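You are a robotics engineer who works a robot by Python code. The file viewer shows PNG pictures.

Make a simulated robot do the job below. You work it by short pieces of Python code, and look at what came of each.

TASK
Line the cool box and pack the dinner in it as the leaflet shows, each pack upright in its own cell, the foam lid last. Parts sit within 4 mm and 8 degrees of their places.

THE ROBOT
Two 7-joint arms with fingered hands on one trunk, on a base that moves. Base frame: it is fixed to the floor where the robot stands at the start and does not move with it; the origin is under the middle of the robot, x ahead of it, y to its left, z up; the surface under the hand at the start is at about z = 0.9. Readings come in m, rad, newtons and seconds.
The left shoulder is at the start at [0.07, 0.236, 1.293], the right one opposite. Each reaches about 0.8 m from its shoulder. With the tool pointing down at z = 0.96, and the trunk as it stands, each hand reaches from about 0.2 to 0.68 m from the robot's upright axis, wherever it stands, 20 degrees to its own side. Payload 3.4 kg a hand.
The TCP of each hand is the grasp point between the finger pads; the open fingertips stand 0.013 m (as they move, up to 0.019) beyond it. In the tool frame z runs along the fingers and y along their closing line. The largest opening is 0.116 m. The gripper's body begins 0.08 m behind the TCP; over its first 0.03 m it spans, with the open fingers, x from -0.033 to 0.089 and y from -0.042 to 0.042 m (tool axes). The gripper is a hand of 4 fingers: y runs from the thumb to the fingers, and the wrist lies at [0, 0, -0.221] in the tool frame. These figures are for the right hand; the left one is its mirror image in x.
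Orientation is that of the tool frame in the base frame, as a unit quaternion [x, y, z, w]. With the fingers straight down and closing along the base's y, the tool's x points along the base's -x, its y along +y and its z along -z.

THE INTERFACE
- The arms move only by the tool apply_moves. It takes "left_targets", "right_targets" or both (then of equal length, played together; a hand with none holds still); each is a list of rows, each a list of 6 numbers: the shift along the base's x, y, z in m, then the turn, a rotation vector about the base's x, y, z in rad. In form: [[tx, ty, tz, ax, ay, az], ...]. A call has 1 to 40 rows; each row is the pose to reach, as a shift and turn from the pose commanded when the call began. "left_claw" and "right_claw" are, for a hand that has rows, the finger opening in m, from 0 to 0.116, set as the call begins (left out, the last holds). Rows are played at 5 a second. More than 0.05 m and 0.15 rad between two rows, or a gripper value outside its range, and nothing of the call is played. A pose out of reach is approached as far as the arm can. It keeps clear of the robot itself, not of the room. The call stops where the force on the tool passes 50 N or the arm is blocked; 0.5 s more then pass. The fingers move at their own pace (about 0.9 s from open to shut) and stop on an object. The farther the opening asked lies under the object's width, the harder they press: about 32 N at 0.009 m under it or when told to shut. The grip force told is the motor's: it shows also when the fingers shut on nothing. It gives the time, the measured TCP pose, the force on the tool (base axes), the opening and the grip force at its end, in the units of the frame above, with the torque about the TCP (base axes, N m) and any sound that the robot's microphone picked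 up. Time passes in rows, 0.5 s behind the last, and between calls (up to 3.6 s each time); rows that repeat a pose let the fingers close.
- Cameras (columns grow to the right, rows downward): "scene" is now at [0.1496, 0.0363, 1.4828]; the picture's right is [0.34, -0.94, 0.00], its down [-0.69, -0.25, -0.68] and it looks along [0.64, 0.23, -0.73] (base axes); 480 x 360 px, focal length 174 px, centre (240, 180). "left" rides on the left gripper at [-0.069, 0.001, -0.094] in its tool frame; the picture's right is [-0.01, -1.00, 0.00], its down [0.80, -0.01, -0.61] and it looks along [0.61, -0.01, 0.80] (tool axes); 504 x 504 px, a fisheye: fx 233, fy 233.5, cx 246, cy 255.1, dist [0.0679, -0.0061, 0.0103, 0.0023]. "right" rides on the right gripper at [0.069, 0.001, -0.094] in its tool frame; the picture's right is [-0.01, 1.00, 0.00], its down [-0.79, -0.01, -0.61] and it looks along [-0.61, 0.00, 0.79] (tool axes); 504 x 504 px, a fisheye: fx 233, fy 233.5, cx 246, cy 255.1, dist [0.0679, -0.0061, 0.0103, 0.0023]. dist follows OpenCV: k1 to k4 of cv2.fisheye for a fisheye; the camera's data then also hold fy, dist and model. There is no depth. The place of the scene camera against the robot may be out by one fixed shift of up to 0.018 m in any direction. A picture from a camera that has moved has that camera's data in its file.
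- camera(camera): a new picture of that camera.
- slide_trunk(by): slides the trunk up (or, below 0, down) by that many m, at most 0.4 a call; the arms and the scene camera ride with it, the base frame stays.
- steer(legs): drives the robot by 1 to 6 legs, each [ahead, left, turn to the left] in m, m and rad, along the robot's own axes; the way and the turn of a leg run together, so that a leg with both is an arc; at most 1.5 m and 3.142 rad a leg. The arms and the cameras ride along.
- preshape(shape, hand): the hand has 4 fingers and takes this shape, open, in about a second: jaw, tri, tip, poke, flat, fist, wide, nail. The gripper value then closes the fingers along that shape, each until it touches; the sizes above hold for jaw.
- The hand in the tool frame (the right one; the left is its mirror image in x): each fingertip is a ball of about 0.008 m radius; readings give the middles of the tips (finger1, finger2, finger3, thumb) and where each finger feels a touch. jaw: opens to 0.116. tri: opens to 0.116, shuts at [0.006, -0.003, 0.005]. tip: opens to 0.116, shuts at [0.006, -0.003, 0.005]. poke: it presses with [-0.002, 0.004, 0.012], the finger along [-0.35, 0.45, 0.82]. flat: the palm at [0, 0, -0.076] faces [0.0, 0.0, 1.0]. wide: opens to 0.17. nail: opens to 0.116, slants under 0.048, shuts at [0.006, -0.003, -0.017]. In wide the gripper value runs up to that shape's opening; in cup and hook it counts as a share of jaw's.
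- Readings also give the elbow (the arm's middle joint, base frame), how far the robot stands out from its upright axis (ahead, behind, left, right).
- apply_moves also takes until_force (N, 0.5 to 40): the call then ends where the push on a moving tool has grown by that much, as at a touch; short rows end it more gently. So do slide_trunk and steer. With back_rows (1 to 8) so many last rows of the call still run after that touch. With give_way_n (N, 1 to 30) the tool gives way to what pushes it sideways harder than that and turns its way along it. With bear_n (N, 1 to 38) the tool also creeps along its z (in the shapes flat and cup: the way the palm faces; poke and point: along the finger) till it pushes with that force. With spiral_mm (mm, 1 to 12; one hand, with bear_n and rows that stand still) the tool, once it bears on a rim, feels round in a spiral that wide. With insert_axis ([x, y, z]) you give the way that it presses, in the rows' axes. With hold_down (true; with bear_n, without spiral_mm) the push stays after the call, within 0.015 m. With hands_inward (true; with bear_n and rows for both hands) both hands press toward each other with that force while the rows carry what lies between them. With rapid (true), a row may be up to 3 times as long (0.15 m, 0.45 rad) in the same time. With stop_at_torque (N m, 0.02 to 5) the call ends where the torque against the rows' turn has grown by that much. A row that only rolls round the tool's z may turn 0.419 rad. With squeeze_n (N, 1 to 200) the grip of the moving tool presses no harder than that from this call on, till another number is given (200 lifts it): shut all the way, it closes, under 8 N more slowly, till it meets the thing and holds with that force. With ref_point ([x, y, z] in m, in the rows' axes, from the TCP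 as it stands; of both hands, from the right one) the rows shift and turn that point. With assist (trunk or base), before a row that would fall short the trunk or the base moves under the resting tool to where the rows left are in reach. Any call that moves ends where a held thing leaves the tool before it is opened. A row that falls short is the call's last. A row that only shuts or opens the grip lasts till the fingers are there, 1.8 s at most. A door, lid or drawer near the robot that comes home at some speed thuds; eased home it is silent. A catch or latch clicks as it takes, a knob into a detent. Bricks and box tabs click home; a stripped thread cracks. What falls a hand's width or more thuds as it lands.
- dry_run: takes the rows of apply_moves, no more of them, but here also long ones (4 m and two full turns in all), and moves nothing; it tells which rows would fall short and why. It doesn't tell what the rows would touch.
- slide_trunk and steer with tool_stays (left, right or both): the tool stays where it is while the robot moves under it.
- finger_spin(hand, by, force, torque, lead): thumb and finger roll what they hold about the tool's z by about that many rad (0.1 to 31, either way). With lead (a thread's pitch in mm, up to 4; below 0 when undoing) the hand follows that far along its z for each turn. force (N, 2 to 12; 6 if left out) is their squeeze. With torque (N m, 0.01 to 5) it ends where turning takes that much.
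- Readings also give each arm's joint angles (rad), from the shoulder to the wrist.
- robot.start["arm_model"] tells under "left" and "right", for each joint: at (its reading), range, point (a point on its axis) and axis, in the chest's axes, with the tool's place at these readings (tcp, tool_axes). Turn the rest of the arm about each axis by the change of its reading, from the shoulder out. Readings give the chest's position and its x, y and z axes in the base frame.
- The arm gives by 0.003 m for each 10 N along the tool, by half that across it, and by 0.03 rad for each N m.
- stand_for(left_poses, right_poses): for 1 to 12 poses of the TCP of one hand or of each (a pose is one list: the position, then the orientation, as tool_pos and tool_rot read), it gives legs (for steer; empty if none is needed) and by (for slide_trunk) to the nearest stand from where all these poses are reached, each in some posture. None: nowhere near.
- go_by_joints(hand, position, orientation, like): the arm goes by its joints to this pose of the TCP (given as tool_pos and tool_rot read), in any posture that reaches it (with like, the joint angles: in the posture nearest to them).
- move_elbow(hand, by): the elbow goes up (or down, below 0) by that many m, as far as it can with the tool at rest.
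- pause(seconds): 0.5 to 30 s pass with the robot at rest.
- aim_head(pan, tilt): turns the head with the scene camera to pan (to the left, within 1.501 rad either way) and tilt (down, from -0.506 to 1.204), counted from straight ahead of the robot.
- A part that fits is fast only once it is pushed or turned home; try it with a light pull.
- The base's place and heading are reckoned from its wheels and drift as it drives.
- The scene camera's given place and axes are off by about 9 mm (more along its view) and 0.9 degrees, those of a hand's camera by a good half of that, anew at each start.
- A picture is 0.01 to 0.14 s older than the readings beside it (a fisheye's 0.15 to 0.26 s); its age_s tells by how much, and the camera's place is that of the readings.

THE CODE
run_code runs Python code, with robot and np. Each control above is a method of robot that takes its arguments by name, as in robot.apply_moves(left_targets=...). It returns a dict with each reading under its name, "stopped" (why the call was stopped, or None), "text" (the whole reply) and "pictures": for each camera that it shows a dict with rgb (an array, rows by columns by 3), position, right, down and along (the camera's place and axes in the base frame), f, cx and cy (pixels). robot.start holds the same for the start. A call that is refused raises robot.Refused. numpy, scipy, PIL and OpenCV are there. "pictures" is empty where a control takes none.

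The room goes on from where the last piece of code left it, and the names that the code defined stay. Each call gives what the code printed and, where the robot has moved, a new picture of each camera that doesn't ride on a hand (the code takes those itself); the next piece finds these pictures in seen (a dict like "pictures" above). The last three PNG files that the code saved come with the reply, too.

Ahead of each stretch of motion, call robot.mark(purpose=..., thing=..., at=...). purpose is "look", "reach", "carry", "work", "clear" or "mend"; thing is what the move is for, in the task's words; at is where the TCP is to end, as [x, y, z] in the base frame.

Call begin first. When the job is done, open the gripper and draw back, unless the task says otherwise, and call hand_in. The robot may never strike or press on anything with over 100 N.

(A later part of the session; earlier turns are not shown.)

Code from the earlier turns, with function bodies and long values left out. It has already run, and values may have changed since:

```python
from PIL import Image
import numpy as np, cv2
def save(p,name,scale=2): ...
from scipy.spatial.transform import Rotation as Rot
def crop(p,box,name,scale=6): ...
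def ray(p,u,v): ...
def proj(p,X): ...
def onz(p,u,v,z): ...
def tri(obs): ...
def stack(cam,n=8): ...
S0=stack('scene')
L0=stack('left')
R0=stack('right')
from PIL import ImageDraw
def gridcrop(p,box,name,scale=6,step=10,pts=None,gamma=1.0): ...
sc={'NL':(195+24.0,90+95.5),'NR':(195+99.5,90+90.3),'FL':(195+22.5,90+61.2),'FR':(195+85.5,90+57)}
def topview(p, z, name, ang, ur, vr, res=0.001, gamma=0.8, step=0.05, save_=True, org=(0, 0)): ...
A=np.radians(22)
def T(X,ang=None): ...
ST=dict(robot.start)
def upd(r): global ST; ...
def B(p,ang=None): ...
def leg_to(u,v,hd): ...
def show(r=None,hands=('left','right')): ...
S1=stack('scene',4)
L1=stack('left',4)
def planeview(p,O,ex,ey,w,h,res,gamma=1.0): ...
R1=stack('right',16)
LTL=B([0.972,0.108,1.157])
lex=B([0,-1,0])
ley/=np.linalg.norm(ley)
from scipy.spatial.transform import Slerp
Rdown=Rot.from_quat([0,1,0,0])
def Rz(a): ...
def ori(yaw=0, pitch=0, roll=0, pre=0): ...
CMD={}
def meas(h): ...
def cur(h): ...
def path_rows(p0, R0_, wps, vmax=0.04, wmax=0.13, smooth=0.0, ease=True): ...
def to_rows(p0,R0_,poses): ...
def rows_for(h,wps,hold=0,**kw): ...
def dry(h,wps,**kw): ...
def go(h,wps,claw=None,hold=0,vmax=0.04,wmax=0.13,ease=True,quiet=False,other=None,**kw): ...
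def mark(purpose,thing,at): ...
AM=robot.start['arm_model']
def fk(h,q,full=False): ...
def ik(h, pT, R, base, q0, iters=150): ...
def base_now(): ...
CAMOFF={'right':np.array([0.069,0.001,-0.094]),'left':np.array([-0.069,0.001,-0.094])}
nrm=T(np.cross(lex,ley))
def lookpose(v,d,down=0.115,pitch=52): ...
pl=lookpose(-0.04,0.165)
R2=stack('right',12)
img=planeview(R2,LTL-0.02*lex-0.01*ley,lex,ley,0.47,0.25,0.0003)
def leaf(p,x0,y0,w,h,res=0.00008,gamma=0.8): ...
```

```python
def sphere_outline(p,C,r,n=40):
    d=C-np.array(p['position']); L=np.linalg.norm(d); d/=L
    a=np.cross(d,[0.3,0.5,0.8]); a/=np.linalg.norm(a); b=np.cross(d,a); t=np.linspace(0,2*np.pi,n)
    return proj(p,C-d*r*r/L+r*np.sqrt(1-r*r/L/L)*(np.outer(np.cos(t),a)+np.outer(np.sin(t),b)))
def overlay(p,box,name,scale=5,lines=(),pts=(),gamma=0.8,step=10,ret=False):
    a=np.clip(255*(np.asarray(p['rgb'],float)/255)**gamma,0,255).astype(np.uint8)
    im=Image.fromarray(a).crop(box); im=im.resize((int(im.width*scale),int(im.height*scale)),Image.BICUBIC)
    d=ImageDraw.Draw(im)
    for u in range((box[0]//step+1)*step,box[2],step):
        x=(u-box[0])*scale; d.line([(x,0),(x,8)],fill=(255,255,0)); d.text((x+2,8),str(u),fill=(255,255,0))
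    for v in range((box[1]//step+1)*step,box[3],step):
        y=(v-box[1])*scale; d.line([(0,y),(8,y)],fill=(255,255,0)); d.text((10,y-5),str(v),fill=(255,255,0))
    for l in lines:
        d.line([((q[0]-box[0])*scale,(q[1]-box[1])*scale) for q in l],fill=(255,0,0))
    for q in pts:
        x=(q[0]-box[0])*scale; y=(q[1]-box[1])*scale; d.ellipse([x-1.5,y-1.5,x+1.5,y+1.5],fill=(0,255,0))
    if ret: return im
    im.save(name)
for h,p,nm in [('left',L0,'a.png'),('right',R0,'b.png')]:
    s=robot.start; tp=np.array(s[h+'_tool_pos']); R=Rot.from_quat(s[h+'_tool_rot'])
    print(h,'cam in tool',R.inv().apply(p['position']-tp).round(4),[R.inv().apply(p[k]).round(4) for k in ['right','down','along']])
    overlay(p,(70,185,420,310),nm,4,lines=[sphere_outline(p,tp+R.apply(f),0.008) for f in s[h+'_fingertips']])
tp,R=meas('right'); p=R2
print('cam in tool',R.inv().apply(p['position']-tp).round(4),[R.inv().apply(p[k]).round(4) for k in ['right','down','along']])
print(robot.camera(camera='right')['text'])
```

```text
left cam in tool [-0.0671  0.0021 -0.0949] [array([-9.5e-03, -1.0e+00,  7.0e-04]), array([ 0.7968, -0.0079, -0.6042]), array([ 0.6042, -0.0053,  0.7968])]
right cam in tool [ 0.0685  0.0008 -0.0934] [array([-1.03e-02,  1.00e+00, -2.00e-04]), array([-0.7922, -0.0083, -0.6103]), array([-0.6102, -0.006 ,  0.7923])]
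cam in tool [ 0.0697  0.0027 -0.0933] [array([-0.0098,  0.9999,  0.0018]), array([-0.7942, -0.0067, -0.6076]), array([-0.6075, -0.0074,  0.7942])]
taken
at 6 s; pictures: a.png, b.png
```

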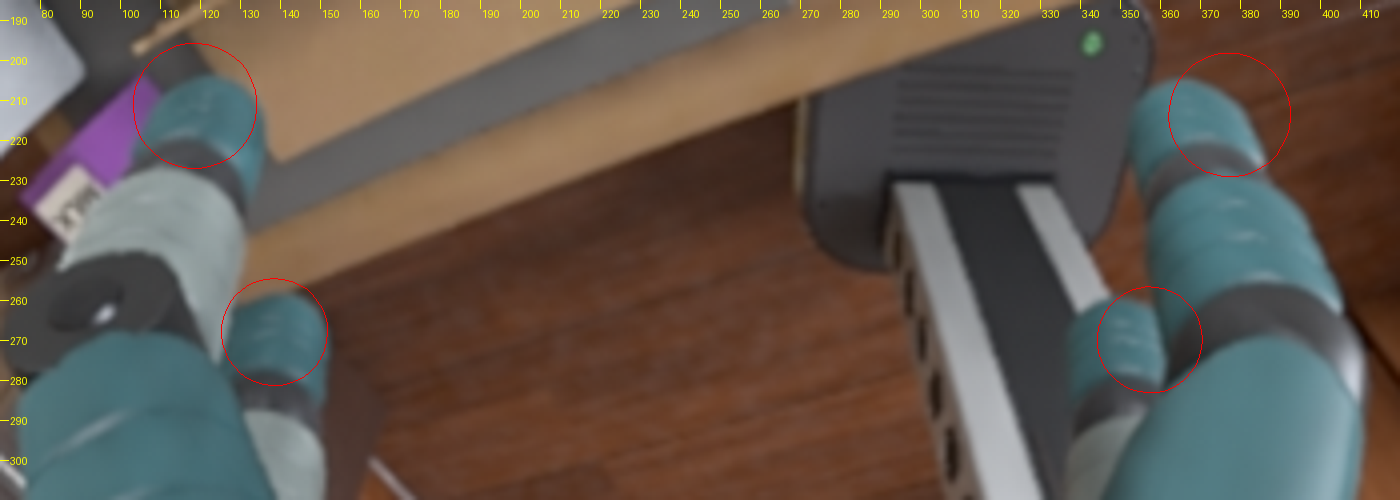

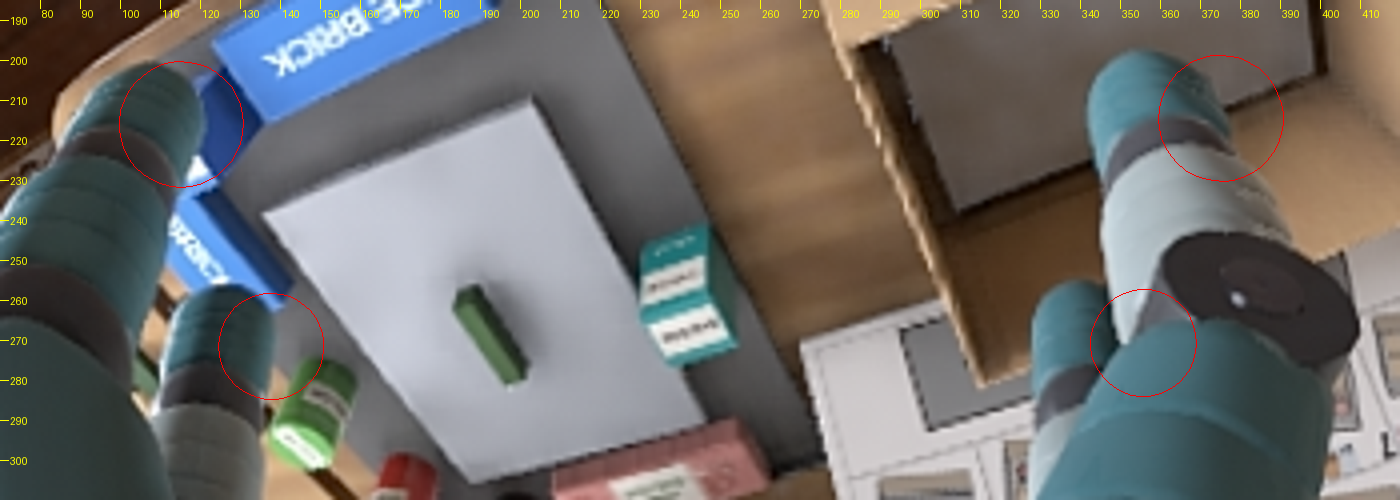

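```python
from scipy.optimize import least_squares
from scipy.ndimage import map_coordinates, gaussian_filter
RA=Rz(A).as_matrix()
PAR={}; SIG={}; PRI={}
def setp(k,v,s,prior=None):
    PAR[k]=np.array(v,float); SIG[k]=np.broadcast_to(np.array(s,float),PAR[k].shape).copy(); PRI[k]=PAR[k].copy() if prior is None else np.array(prior,float)
for c,st,sr in [('left',0.005,0.008),('right',0.005,0.008),('scene',0.009,0.012)]: setp('cam_'+c,np.zeros(6),[st]*3+[sr]*3)
VIEWS={}
def addview(name,p,cam,station):
    VIEWS[name]=dict(p=p,cam=cam,st=station)
    setp('v_'+name,np.zeros(6),[0.0004]*3+[0.001]*3)
    if 'st_'+station not in PAR: setp('st_'+station,np.zeros(3),[0.01,0.01,0.02])
def camT(name,P=None):
    # corrected camera in the world table frame
    P=P or PAR; V=VIEWS[name]; p=V['p']; c=P['cam_'+V['cam']]+P['v_'+name]; s=P['st_'+V['st']]
    M=RA.T@np.array([p['right'],p['down'],p['along']]).T; o=RA.T@np.array(p['position'])
    U,_,Vt=np.linalg.svd(M); M=U@Vt
    o=o+M@c[:3]; M=M@Rot.from_rotvec(c[3:]).as_matrix()
    cs,sn=np.cos(s[2]),np.sin(s[2]); Z=np.array([[cs,-sn,0],[sn,cs,0],[0,0,1]]); piv=np.array([0.65,-0.08,0])
    o=Z@(o-piv)+piv+[s[0],s[1],0]; M=Z@M
    q=dict(p); q.update(position=o,right=M[:,0],down=M[:,1],along=M[:,2]); return q
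def rectpt(P,name,sx,sy,dz=0):
    u,v,yaw,a,b,z=P[name][:6]; c,s=np.cos(yaw),np.sin(yaw)
    x=np.asarray(sx)*a/2; y=np.asarray(sy)*b/2
    return np.stack(np.broadcast_arrays(u+c*x-s*y,v+s*x+c*y,z+dz+0*x),-1)
CN={'NL':(-1,1),'NR':(-1,-1),'FL':(1,1),'FR':(1,-1)}
def rect(name,u,v,yaw,a,b,z): setp(name,[u,v,np.radians(yaw),a,b,z],[0.05,0.05,0.2,0.05,0.05,0.05])
rect('rim',0.655,-0.085,3.5,0.2,0.27,1.035); rect('floor',0.655,-0.085,3.5,0.165,0.24,0.91)
rect('deck',0.6,0.26,0,0.163,0.236,0.903); rect('lid',0.73,-0.5,-2,0.265,0.19,0.912)
rect('matL',0.72,0.29,0,0.46,0.34,0.899); rect('matR',0.72,-0.5,0,0.46,0.34,0.899)
setp('tablez',[0.897],0.02)
for n,p,c,s in [('S0',S0,'scene','0'),('L0',L0,'left','0'),('R0',R0,'right','0'),('S1',S1,'scene','1'),('L1',L1,'left','1'),('R1',R1,'right','1'),('R2',R2,'right','1')]: addview(n,p,c,s)
setp('st_1',np.zeros(3),1e-6)
def getpt(P,name,cn):
    if name=='boxbot': X=rectpt(P,'rim',*CN[cn]); X[2]=P['tablez'][0]; return X
    if cn is None: return P[name]
    return rectpt(P,name,*CN[cn])
OBS=[]
def ob(view,sc,name,**k):
    for cn,(x,y) in k.items(): OBS.append((view,name,cn,np.array([x/sc,y/sc]),0.8))
ob('R1',2,'rim',NR=(221,114),NL=(647,57),FL=(642,352),FR=(288,382)); ob('R1',2,'floor',NR=(314,144),NL=(584,115),FL=(587,293),FR=(343,316))
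ob('R1',2,'matL',NR=(696,46)); ob('R1',2,'deck',NR=(704,78),NL=(911,127),FL=(880,278),FR=(692,252)); ob('R1',2,'matR',NL=(176,57)); ob('R1',2,'lid',NL=(143,193),NR=(18,228))
ob('L1',2,'deck',FL=(447,253),FR=(755,266),NL=(459,448)); ob('L1',2,'rim',NL=(888,503),FL=(986,225)); ob('L1',2,'boxbot',FL=(848,202),NL=(806,422))
ob('S1',3,'rim',NL=(676,671),NR=(958,650),FL=(670,519),FR=(892,508)); ob('S1',3,'boxbot',NL=(683,731),NR=(918,714)); ob('S1',3,'matL',NL=(274,793),NR=(603,783)); ob('S1',3,'matR',NL=(1046,799),NR=(1357,790))
ob('S1',3,'deck',NL=(376,759),NR=(599,751),FL=(428,628),FR=(611,625)); ob('S1',3,'lid',NL=(1053,687),NR=(1215,687),FL=(984,525),FR=(1106,524)); ob('S1',3,'floor',FL=(692,588),FR=(863,582))
ob('L0',2,'deck',FL=(178,298),FR=(430,142),NR=(518,347),NL=(280,449)); ob('L0',2,'matL',NR=(536,372)); ob('L0',2,'rim',NL=(684,314)); ob('L0',2,'boxbot',NL=(617,271)); ob('L0',2,'floor',NR=(902,160))
ob('R0',2,'rim',NL=(868,273),NR=(563,392),FL=(872,470),FR=(632,562)); ob('R0',2,'boxbot',NR=(542,342),NL=(783,246)); ob('R0',2,'floor',FL=(803,406),FR=(619,474)); ob('R0',2,'lid',NL=(407,420),NR=(272,476),FR=(376,611)); ob('R0',2,'matR',NL=(405,297)); ob('R0',2,'matL',NR=(845,177)); ob('R0',2,'deck',NR=(857,204))
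ob('S0',1,'rim',**sc); ob('S0',1,'boxbot',NR=(287,203),NL=(221.5,208.5)); ob('S0',1,'matR',NL=(320.5,221.8),NR=(404.8,217.3)); ob('S0',1,'matL',NR=(198.8,220.3),NL=(107.2,224.8))
ob('S0',1,'deck',NL=(135.2,216),NR=(197.8,213.2),FR=(201,182.3),FL=(148,184)); ob('S0',1,'lid',NL=(324,194.2),NR=(369,193.7),FL=(306.5,155.5),FR=(341.5,155))
# fingertips (visual tip ball centres picked from the crops), tool frame
TIPOBS={'left':[((-0.019,0.066),(120,218.5)),((0.019,0.066),(139.3,270.5)),((0.019,-0.066),(349,271.5)),((-0.019,-0.066),(367.3,219))],
        'right':[((0.019,-0.066),(104,215.5)),((-0.019,-0.066),(125.5,269)),((-0.019,0.066),(340.8,268)),((0.019,0.066),(357,213))]}
NOM={'left':(np.array([-0.069,0.001,-0.094]),np.array([[-0.01,-1,0],[0.7945,-0.0075,-0.6072],[0.6072,-0.0065,0.7945]]).T),
     'right':(np.array([0.069,0.001,-0.094]),np.array([[-0.01,1,0],[-0.7935,-0.0075,-0.6085],[-0.6085,-0.0065,0.7935]]).T)}
for h in NOM:
    U,_,Vt=np.linalg.svd(NOM[h][1]); NOM[h]=(NOM[h][0],U@Vt)
def camtool(h,P=None):
    P=P or PAR; c=P['cam_'+h]; o,M=NOM[h]; o=o+M@c[:3]; M=M@Rot.from_rotvec(c[3:]).as_matrix()
    q=dict(R0); q.update(position=o,right=M[:,0],down=M[:,1],along=M[:,2]); return q
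setp('tipz',[0.005,0.066],[0.0015,0.0005])
EDGES=[]
EXTRA=[]
def resid(P,keys,views=None,tips=True):
    C={n:camT(n,P) for n in (views or VIEWS)}; out=[]
    for v,name,cn,px,sg in OBS:
        if v in C: out.append((proj(C[v],getpt(P,name,cn))-px)/sg)
    for e in EDGES:
        if e['view'] in C: out.append(((proj(C[e['view']],e['fn'](P,e['t']))-e['px'])*e['n']).sum(1)/e['sg'])
    if tips:
        for h in TIPOBS:
            q=camtool(h,P)
            for (x,y),px in TIPOBS[h]: out.append((proj(q,[x,np.sign(y)*P['tipz'][1],P['tipz'][0]])-px)/1.0)
    for f in EXTRA: out.append(np.atleast_1d(f(P)))
    return np.concatenate(out) if out else np.zeros(0)
def solve(keys=None,views=None,tips=True,verbose=True):
    keys=keys or list(PAR); sz=[PAR[k].size for k in keys]; ix=np.cumsum([0]+sz)
    x0=np.concatenate([PAR[k] for k in keys]); sg=np.concatenate([SIG[k] for k in keys]); pr=np.concatenate([PRI[k] for k in keys])
    def mk(x):
        P=dict(PAR); P.update({k:x[ix[i]:ix[i+1]] for i,k in enumerate(keys)}); return P
    x=x0.copy()
    for it in range(6):
        r=resid(mk(x),keys,views,tips); w=1/np.sqrt(1+(r/1.5)**2)
        if it==0 and np.median(np.abs(r))>1.5: w[:]=1
        if it in (0,1,3):
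            J=np.zeros((len(r),len(x)))
            for j in range(len(x)):
                y=x.copy(); y[j]+=1e-6; J[:,j]=(resid(mk(y),keys,views,tips)-r)/1e-6
        H=(J*w[:,None]**2).T@J+np.diag(1/sg**2); g=J.T@(w**2*r)+(x-pr)/sg**2
        x=x-np.linalg.solve(H,g)
    PAR.update(mk(x)); sd=np.sqrt(np.diag(np.linalg.inv(H))); r=resid(PAR,keys,views,tips)
    global SD; SD={k:sd[ix[i]:ix[i+1]] for i,k in enumerate(keys)}
    if verbose: print('n',len(r),'median|r|',np.median(np.abs(r)).round(2),'rms',r.std().round(2))
def pp(*ks):
    for k in ks: print(k,(PAR[k]*1000).round(1),'+-',(SD[k]*1000).round(1) if k in SD else '')
np.set_printoptions(suppress=True,linewidth=200)
solve()
pp('cam_left','cam_right','cam_scene','st_0','rim','floor','deck','lid','matL','matR','tablez','tipz')
for v,name,cn,px,sg in OBS:
    e=proj(camT(v),getpt(PAR,name,cn))-px
    if np.abs(e).max()>1.2: print(v,name,cn,e.round(1))
```

```text
n 182 median|r| 0.4 rms 0.66
cam_left [ 2.3 -0.4 -5.4  2.3 -5.8  4. ] +- [0.7 1.  1.4 4.  3.8 2.9]
cam_right [ 8.3  0.3 -1.1 -3.6  4.3 -2.1] +- [0.6 1.  1.3 3.2 3.  2.6]
cam_scene [-17.1   0.8   7.9   7.6  10.7  -0.2] +- [2.9 3.6 2.3 5.3 4.1 3.3]
st_0 [1.1 2.6 6. ] +- [1.  1.  2.3]
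rim [ 662.   -76.2   73.9  195.9  265.5 1035.1] +- [1.  1.1 3.9 1.  1.1 1.9]
floor [660.9 -75.4  64.  157.3 227.6 920.7] +- [1.3 1.2 5.3 2.  2.  3.2]
deck [604.1 254.3  25.  157.8 228.7 911.5] +- [1.2 1.1 3.9 1.1 1.3 2.4]
lid [ 725.5 -472.1  -18.1  257.9  186.   917. ] +- [3.  3.3 7.7 3.4 2.2 3.7]
matL [724.7 301.5  24.  457.5 328.7 904. ] +- [22.4  2.2  8.4 44.7  3.2  3.1]
matR [ 715.9 -483.    19.3  461.9  327.6  904.3] +- [22.4  3.5  8.5 44.7  4.3  3.8]
tablez [902.9] +- [2.6]
tipz [ 5.3 65.9] +- [1.4 0.4]
R1 lid NR [-0.1  1.5]
L1 rim NL [-0.3  1.6]
L1 boxbot NL [-2.2 -0.4]
R0 rim NR [-1.4  0. ]
R0 floor FL [-1.7 -0.1]
at 6 s; pictures: none, as the robot has not moved
```

```python
def rect_edge(name,side,zf=None):
    def fn(P,t):
        s=2*t-1; o=np.ones_like(s)
        X=rectpt(P,name,*{'N':(-o,s),'F':(o,s),'L':(s,o),'R':(s,-o)}[side])
        if zf is not None: X[...,2]=zf(P)
        return X
    return fn
def valid_mask(p,cam):
    m=np.ones(np.asarray(p['rgb']).shape[:2],bool)
    if cam!='scene':
        yy,xx=np.mgrid[:504,:504]; m&=np.asarray(p['rgb']).max(2)>-1
        m&=cv2.erode((gaussian_filter(np.asarray(R1['rgb'] if cam=='right' else L1['rgb'],float).max(2),1.5)>14).astype(np.uint8)|(np.hypot(xx-246,yy-255)<255).astype(np.uint8),np.ones((9,9)))>0
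        m&=yy<375
    return m
def find_edge(view,fn,rng=2.5,t0=0.04,t1=0.96,sg=0.5,tag=None,mask=None,ming=3.0,sign=0,add=True,spacing=4):
    C=camT(view); V=VIEWS[view]; img=V.setdefault('lin',(np.asarray(V['p']['rgb'],float)/255)**1.0*255)
    m=V.setdefault('mask',valid_mask(V['p'],V['cam']))
    tt=np.linspace(t0,t1,50); L=np.linalg.norm(np.diff(proj(C,fn(PAR,tt)),axis=0),axis=1).sum()
    t=np.linspace(t0,t1,int(np.clip(L/spacing,4,40))); px=proj(C,fn(PAR,t)); d=proj(C,fn(PAR,t+1e-3))-px; d/=np.linalg.norm(d,axis=1)[:,None]; n=np.stack([-d[:,1],d[:,0]],1)
    s=np.arange(-rng-2,rng+2.01,0.25); prof=0
    for a in (-1.5,-0.5,0.5,1.5):
        q=px[:,None]+n[:,None]*s[None,:,None]+a*d[:,None]
        prof=prof+np.stack([map_coordinates(img[...,c],[q[...,1]-0.5,q[...,0]-0.5],order=1,mode='nearest') for c in range(3)],-1)/4
    g3=np.gradient(gaussian_filter(prof,(0,2,0)),0.25,axis=1); g=np.linalg.norm(g3,axis=2)
    if sign: g=np.where(sign*g3.sum(2)>0,g,0)
    ok=np.zeros(len(t),bool); off=np.zeros(len(t)); col=np.zeros((len(t),3))
    for i in range(len(t)):
        u,v=px[i].astype(int)
        if not(3<u<m.shape[1]-3 and 3<v<m.shape[0]-3) or not m[v,u] or (mask is not None and not mask[v,u]): continue
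        pk=[j for j in range(1,len(s)-1) if g[i,j]>=g[i,j-1] and g[i,j]>g[i,j+1] and abs(s[j])<=rng and g[i,j]>ming]
        if not pk: continue
        j=max(pk,key=lambda j:g[i,j]*np.exp(-0.5*(s[j]/rng)**2)); a,b,c=g[i,j-1:j+2]
        off[i]=s[j]+0.25*0.5*(a-c)/(a-2*b+c-1e-9); ok[i]=True; col[i]=g3[i,j]/g[i,j]
    if ok.sum()>=3:
        md=np.median(col[ok],0); md/=np.linalg.norm(md)+1e-9; ok&=col@md>0.85
    if ok.sum()<3: return None
    e=dict(view=view,fn=fn,t=t[ok],px=(px+n*off[:,None])[ok],n=n[ok],sg=sg*max(1,np.sqrt(ok.sum()/6)),tag=tag)
    if add:
        EDGES[:]=[x for x in EDGES if not(x['view']==view and x['tag']==tag)]; EDGES.append(e)
    return e
def edge_report(views=None,thr=0.5):
    for e in EDGES:
        if views and e['view'] not in views: continue
        r=((proj(camT(e['view']),e['fn'](PAR,e['t']))-e['px'])*e['n']).sum(1)
        if abs(np.median(r))>thr or r.std()>thr*1.3: print(e['view'],e['tag'],len(r),np.median(r).round(2),r.std().round(2))
def model_lines(view,fns):
    C=camT(view); t=np.linspace(0,1,15); return [proj(C,f(PAR,t)) for f in fns]
def showfit(view,box,name,scale=3,names=(),fns=(),gamma=0.8,dots=True,ret=False):
    fns=list(fns)+[rect_edge(n,s) for n in names for s in 'NFLR']
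    pts=np.concatenate([e['px'] for e in EDGES if e['view']==view] or [np.zeros((0,2))]) if dots else ()
    return overlay(VIEWS[view]['p'],box,name,scale,lines=model_lines(view,fns),pts=pts,gamma=gamma,step=20 if scale<5 else 10,ret=ret)
def edges(view,spec,**kw):
    for n,ss in spec.items():
        for s in ss:
            k=dict(kw)
            if isinstance(s,tuple): k.update(t0=s[1],t1=s[2]); s=s[0]
            if n=='boxbot': find_edge(view,rect_edge('rim',s,lambda P:P['tablez'][0]),tag=n+s,**k)
            else: find_edge(view,rect_edge(n,s),tag=n+s,**k)
showfit('R1',(0,0,504,280),'a.png',3,['rim','floor','deck','lid','matL','matR'])
showfit('L1',(100,0,504,280),'b.png',3,['rim','floor','deck','matL'])
showfit('S1',(80,130,470,290),'c.png',4,['rim','floor','deck','lid','matL','matR'])
```

```text
at 6 s; pictures: a.png, b.png, c.png
```

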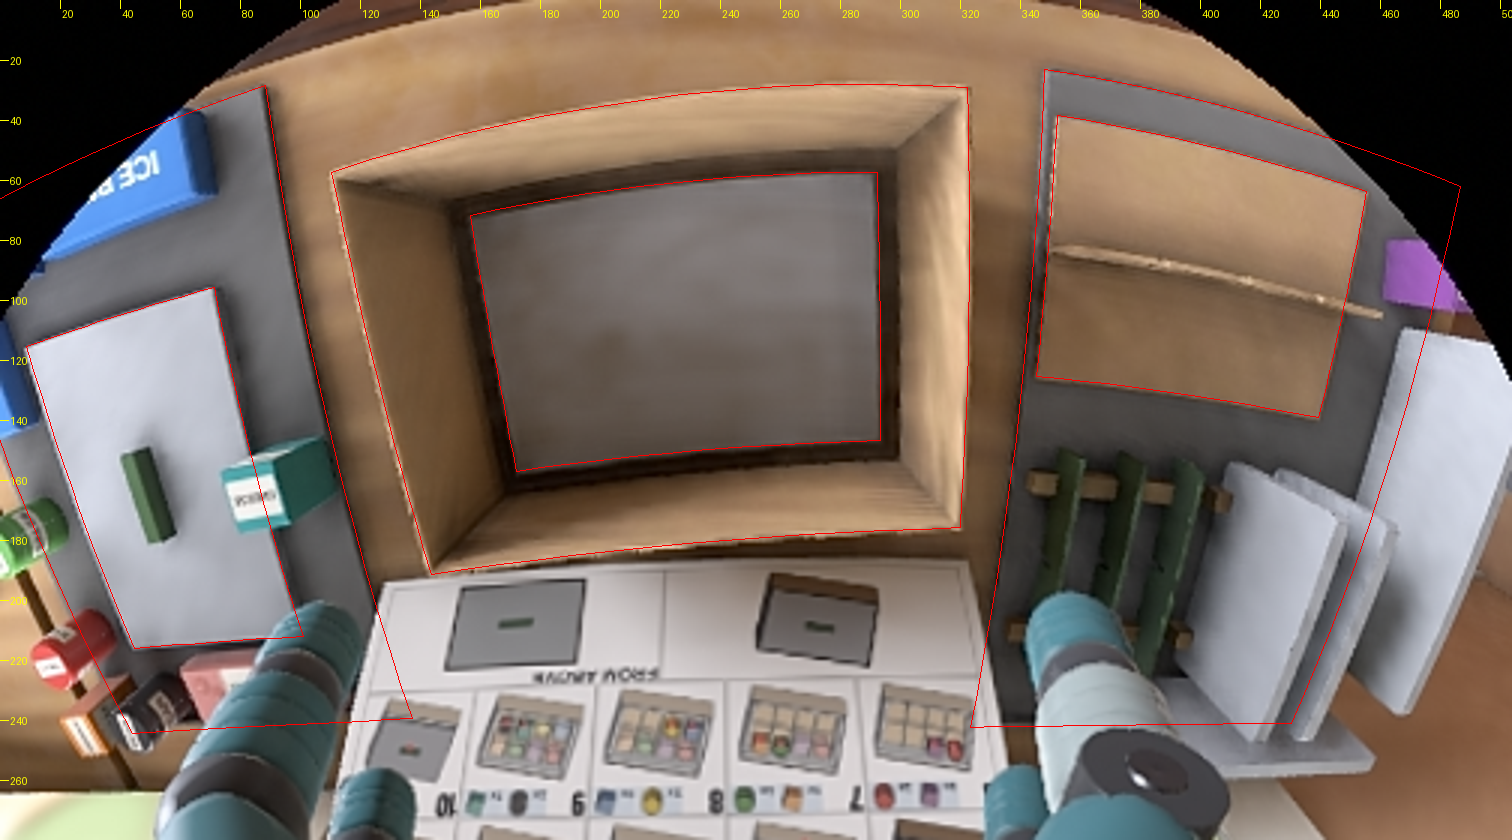

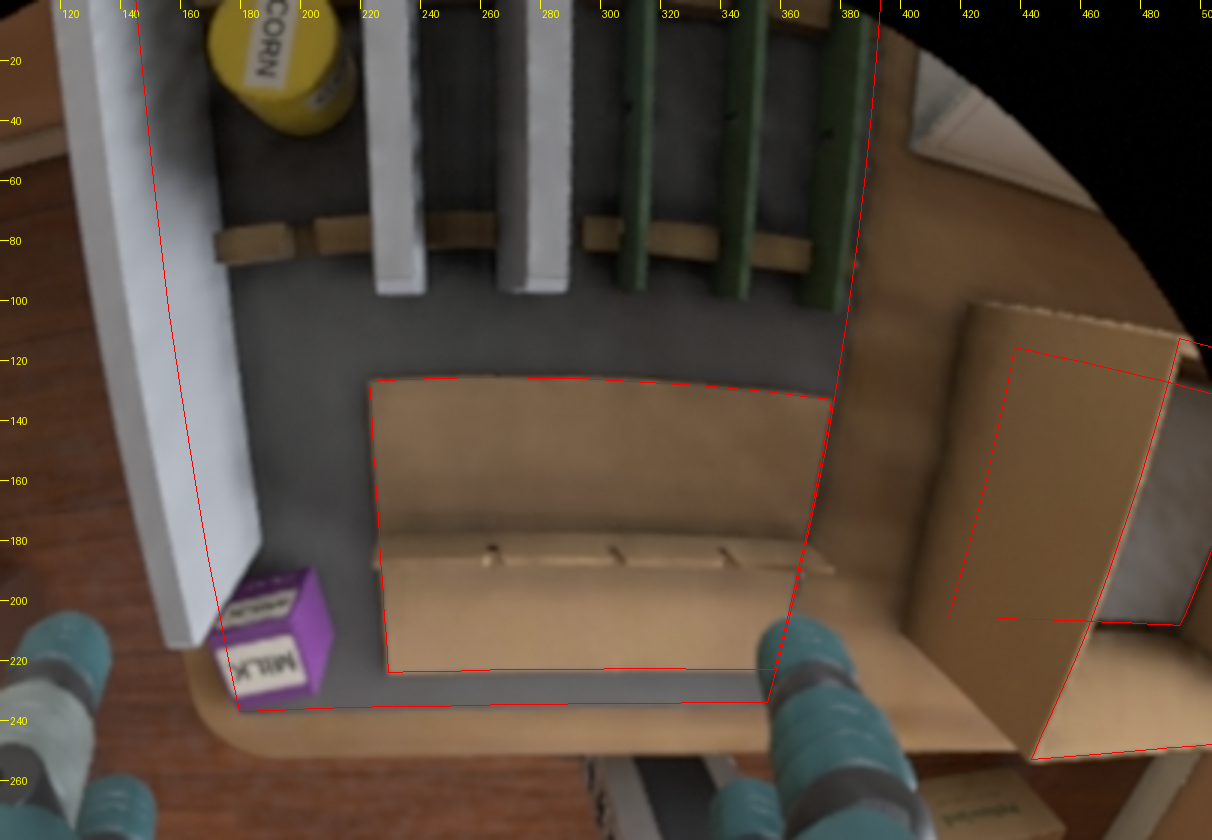

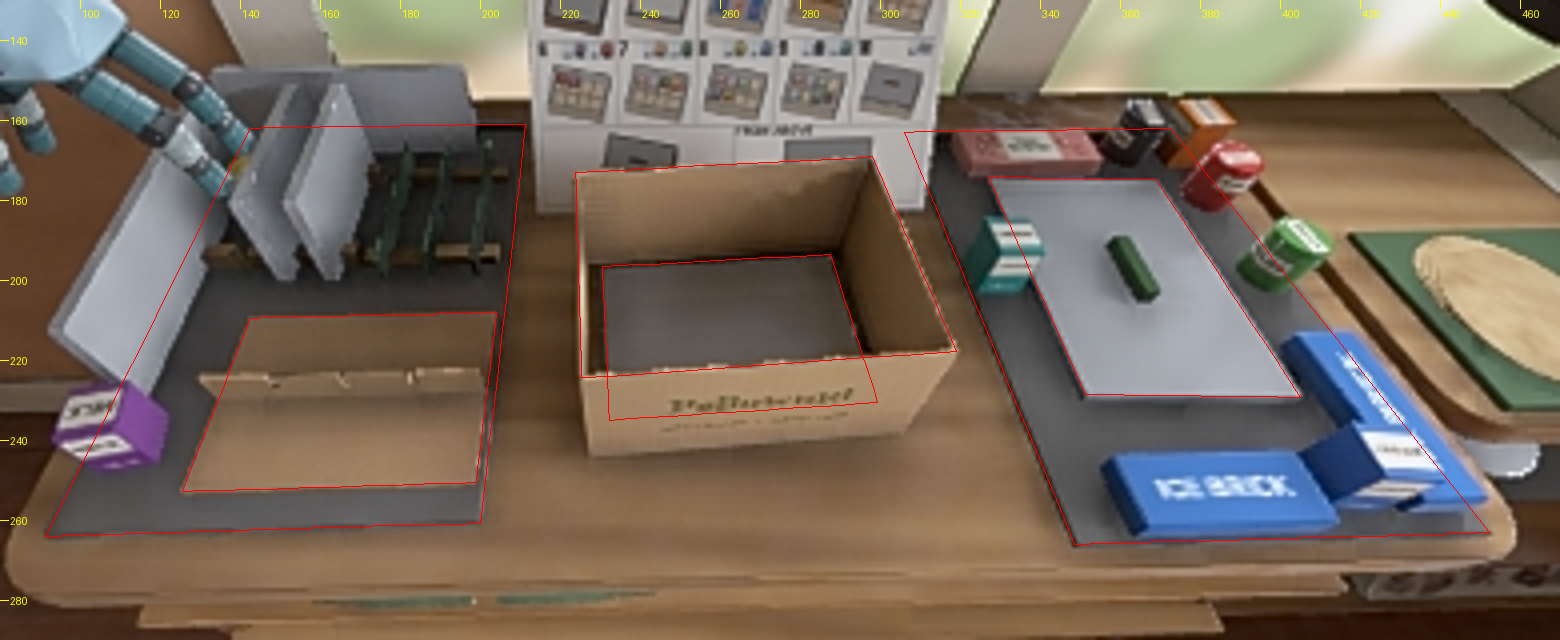

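```python
for v,spec in {'R1':dict(floor='NFLR',deck='NFL',lid=['N','R',('F',0.05,0.7),('L',0.03,0.3)]),
 'L1':dict(deck=['F',('N',0.2,0.95),'L'],matL=[('N',0.1,0.8)]),
 'S1':dict(floor=['F',('L',0.35,0.95)],deck='NFL',lid=['N','R',('L',0.05,0.45)],matL=['N'],matR=[('N',0.1,0.95)]),
 'S0':dict(floor=['F'],deck='NF',lid=['N','R',('L',0.05,0.45)],matL=['N']),
 'R0':dict(floor=[('F',0.05,0.35),'L'],lid=['N','R',('F',0.05,0.5),('L',0.05,0.4)]),
 'L0':dict(floor=['N'],deck=['F','N',('L',0.55,0.95)],matL=[('N',0.05,0.7)])}.items(): edges(v,spec)
solve(); edge_report()
pp('cam_left','cam_right','cam_scene','st_0','rim','floor','deck','lid','matL','matR','tablez','tipz')
def triv(*obs):
    X,e=tri([(camT(v),x,y) for v,x,y in obs]); return X.round(4),e
s1=lambda x,y:('S1',80+x/4,130+y/4); r1=lambda x,y:('R1',x/3,y/3); l1=lambda x,y:('L1',100+x/3,y/3)
print('shortA top near -v',triv(r1(1337,510),s1(295,203),l1(568,280)))
print('shortA top far -v',triv(r1(1257,741),s1(346,84)))
print('shortA bot near -v',triv(r1(1228,461),s1(341,279)))
print('shortB top near -v',triv(r1(1386,525),s1(240,202),l1(416,278)))
print('shortB top far -v',triv(r1(1296,740),s1(295,84)))
print('long1 top near -v',triv(s1(60,332),l1(192,646)))
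print('long1 bot near -v',triv(r1(1401,329),l1(261,543)))
print('long1 top far -v',triv(r1(1402,714),('S0',95+41.5,120+19.3)))
print('long2 top left',triv(r1(1373,762),s1(208,72)))
print('long2 top right',onz(camT('S1'),80+466/4,130+70/4,1.02))
print('spine L',triv(r1(1382,314),s1(199,376),l1(374,563)))
print('spine R',triv(r1(1055,249),s1(481,370),l1(834,569)))
print('div1 near top',triv(r1(1082,458),l1(838,305)),'div2',triv(r1(1141,459),l1(745,296)),'div3',triv(r1(1200,469),l1(642,289)))
overlay(R1,(330,140,504,270),'a.png',8,gamma=0.6)
overlay(L1,(100,0,400,130),'b.png',5,gamma=0.55)
overlay(S1,(85,135,215,250),'c.png',10,gamma=0.6)
```

```text
n 902 median|r| 0.14 rms 0.44
cam_left [ 2.4 -0.4 -5.3  2.9 -6.3  3.8] +- [0.6 1.  1.3 3.5 2.9 2.4]
cam_right [ 8.2  0.6 -1.1 -1.4  5.2 -1.5] +- [0.5 0.9 1.3 2.2 2.2 2.2]
cam_scene [-17.4  -0.4   7.9   7.3  11.2   0.2] +- [2.1 2.6 1.7 3.7 3.  2.5]
st_0 [1.4 3.  6.2] +- [0.8 0.9 1.6]
rim [ 661.9  -75.6   73.   195.5  265.4 1035.5] +- [0.9 0.9 3.5 0.9 1.  1.8]
floor [661.6 -75.9  72.3 158.4 228.1 917.2] +- [0.9 0.8 3.4 0.9 1.  2.2]
deck [604.3 254.8  25.1 158.7 228.7 912.9] +- [1.  0.8 2.9 0.6 1.  2. ]
lid [ 724.3 -471.3  -15.   256.2  186.6  919.4] +- [1.8 2.1 4.2 1.3 1.1 2.3]
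matL [723.3 300.1  24.8 458.2 327.1 906.2] +- [22.4  1.7  3.9 44.7  2.4  2.1]
matR [ 717.9 -479.3   30.5  460.7  329.8  908.6] +- [22.4  3.   8.1 44.7  3.9  3.3]
tablez [903.3] +- [2.3]
tipz [ 5.4 65.9] +- [1.4 0.4]
shortA top near -v (array([0.7223, 0.3007, 1.0264]), [[-0.1, 1.8], [0.2, 0.3], [-0.5, 2.8]])
shortA top far -v (array([0.8746, 0.2979, 1.0347]), [[-0.5, -0.6], [-0.2, -0.3]])
shortA bot near -v (array([0.7219, 0.2964, 0.9165]), [[0.1, 0.1], [0.0, 0.0]])
shortB top near -v (array([0.7234, 0.3461, 1.0268]), [[0.6, 0.7], [0.6, 0.2], [-0.8, 1.0]])
shortB top far -v (array([0.8866, 0.3545, 1.021 ]), [[0.6, 0.7], [0.3, 0.4]])
long1 top near -v (array([0.5994, 0.4334, 1.0245]), [[0.3, -0.0], [-0.4, 0.3]])
long1 bot near -v (array([0.6012, 0.4303, 0.9108]), [[0.2, -0.3], [0.1, -0.5]])
long1 top far -v (array([0.8519, 0.4345, 1.0327]), [[-0.2, -0.2], [-0.1, -0.1]])
long2 top left (array([0.9052, 0.4493, 1.0223]), [[0.3, 0.4], [0.2, 0.3]])
long2 top right [0.91392826 0.18749748 1.02      ]
spine L (array([0.6017, 0.3683, 0.9499]), [[-0.0, 0.7], [0.1, 0.2], [0.1, 0.6]])
spine R (array([0.608, 0.137, 0.943]), [[3.0, 0.1], [1.1, 0.7], [0.7, -1.2]])
div1 near top (array([0.7296, 0.1666, 0.9446]), [[-0.2, 0.8], [-0.4, 1.2]]) div2 (array([0.7265, 0.2097, 0.9417]), [[-0.3, 0.9], [-0.4, 1.3]]) div3 (array([0.7256, 0.2552, 0.9428]), [[-0.0, 0.1], [-0.0, 0.1]])
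at 6 s; pictures: a.png, b.png, c.png
```

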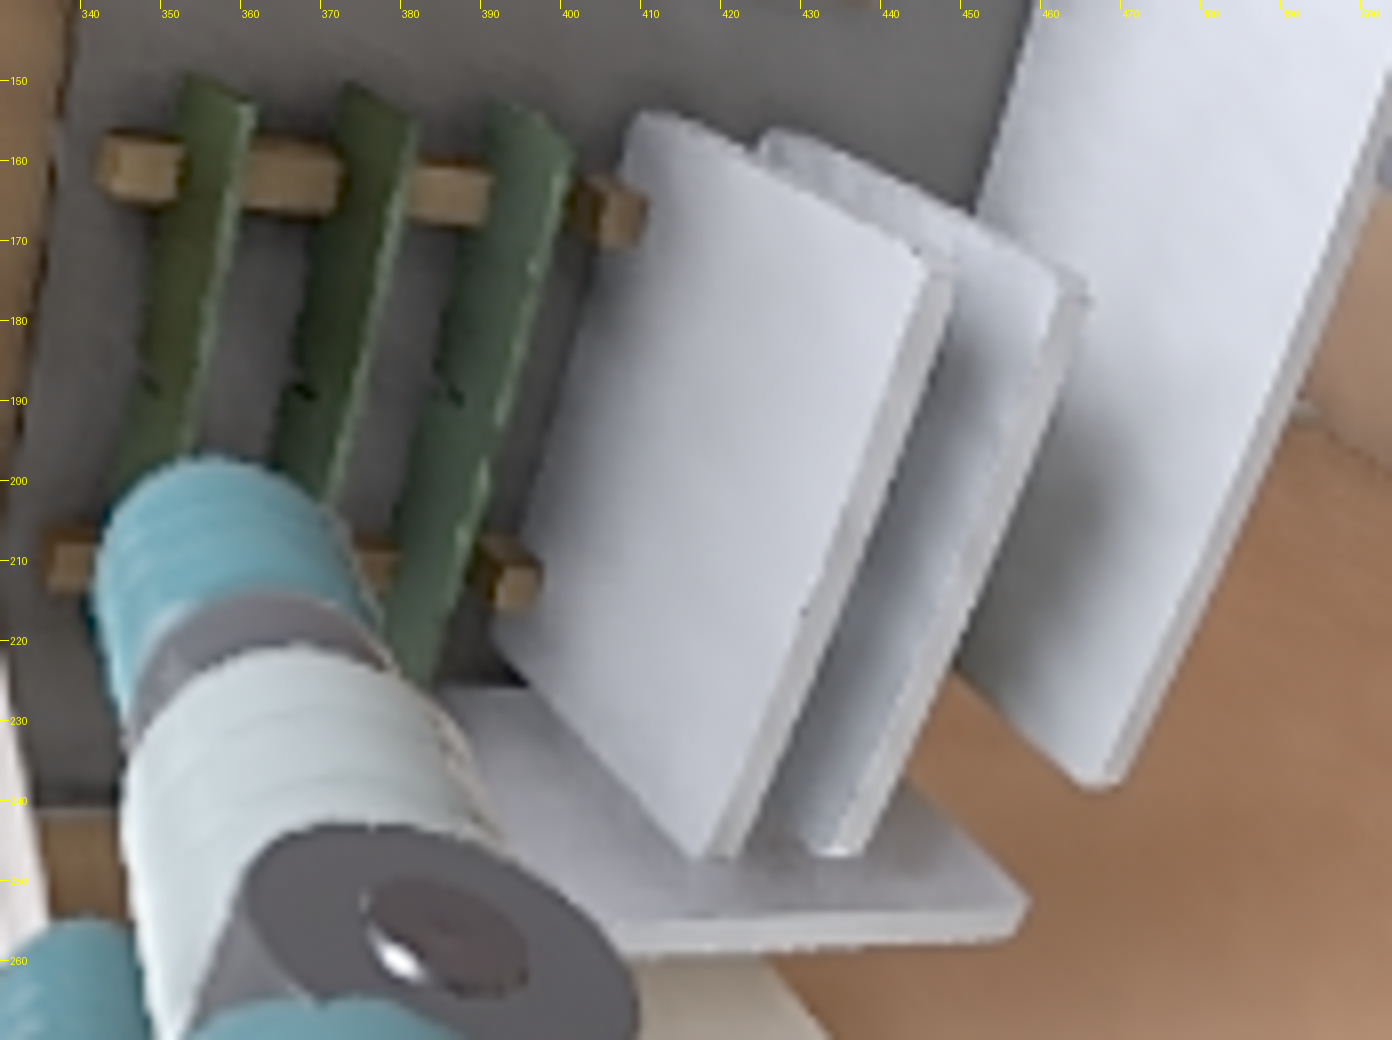

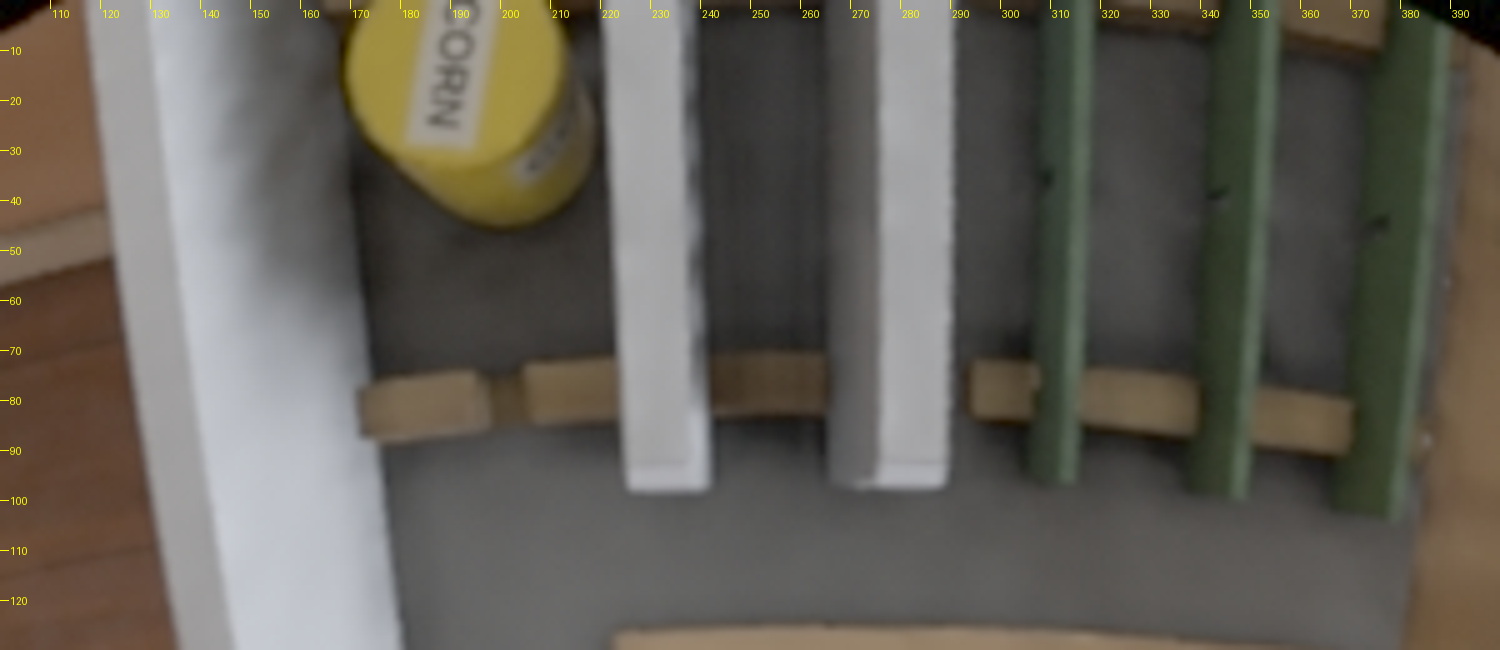

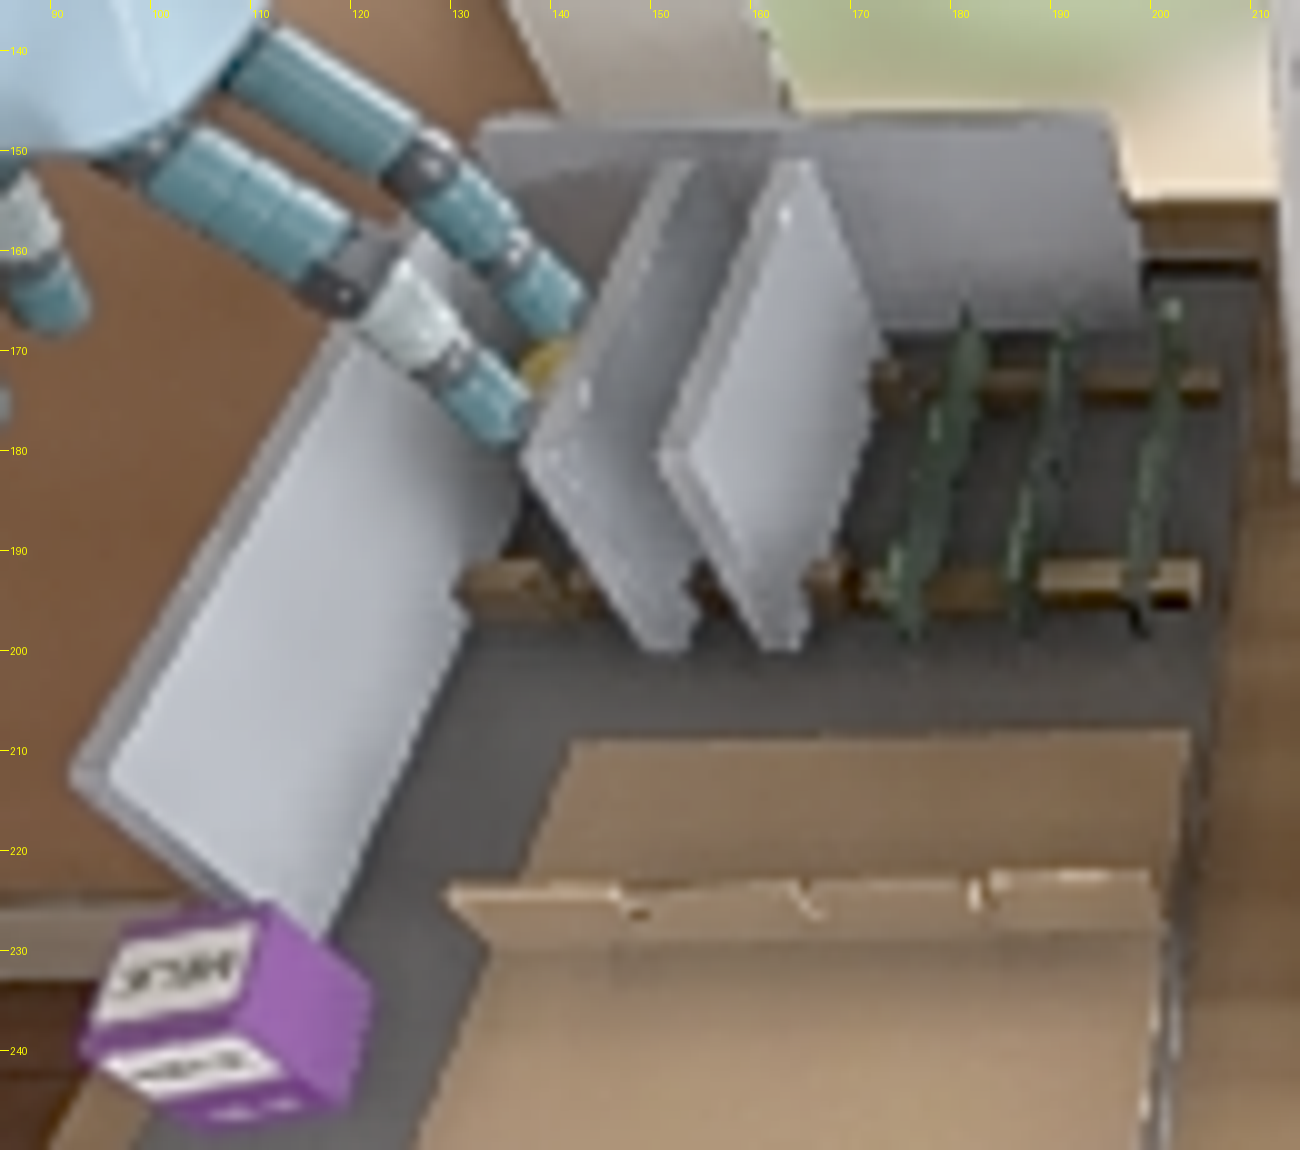

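```python
def tv(view,z,ur,vr,res=0.001,gamma=0.7,step=0.05,name=None):
    im=topview(camT(view),z,None,0,ur,vr,res,gamma,step,save_=False)
    if name: im.save(name)
    return im
def hcat(ims,name):
    W=sum(i.width for i in ims); H=max(i.height for i in ims); o=Image.new('RGB',(W,H)); x=0
    for i in ims: o.paste(i,(x,0)); x+=i.width
    o.save(name)
hcat([topview(R0,0.15,None,0,(-0.35,0.35),(-0.3,0.3),0.0012,0.6,save_=False),topview(L0,0.15,None,0,(-0.35,0.35),(-0.3,0.3),0.0012,0.6,save_=False),topview(S1,0.15,None,A,(-0.18,0.52),(-0.3,0.3),0.0012,0.6,save_=False)],'a.png')
for nm,a,b in [('low L',(505/3,919/3),(169,287.5)),('low R',(1023/3,905/3),(327.8,277.8)),('2 L',(467/3,903/3),(157.3,278)),('3 L',(411/3,882/3),(142.5,265)),('4 L',(344/3,858/3),(124.3,250.5)),('4 R',(1248/3,836/3),(382,238))]:
    print(nm,triv(('S1',*a),('S0',*b)))
print('table edge',onz(camT('L1'),300,251,0.89),onz(camT('L1'),220,251.7,0.89))
```

```text
low L (array([0.4677, 0.4642, 0.0889]), [[-0.0, 0.0], [0.0, -0.0]])
low R (array([ 0.4786, -0.6444,  0.131 ]), [[-0.2, 0.0], [0.2, -0.0]])
2 L (array([0.4691, 0.467 , 0.318 ]), [[-0.3, 0.0], [0.3, -0.0]])
3 L (array([0.4672, 0.4628, 0.5554]), [[0.2, -0.0], [-0.2, -0.0]])
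4 L (array([0.4638, 0.4604, 0.7463]), [[-0.1, 0.0], [0.1, 0.0]])
4 R (array([ 0.4783, -0.6492,  0.7521]), [[0.2, -0.0], [-0.1, 0.0]])
table edge [0.45044285 0.23235794 0.89      ] [0.44854512 0.38985333 0.89      ]
at 6 s; pictures: a.png
```

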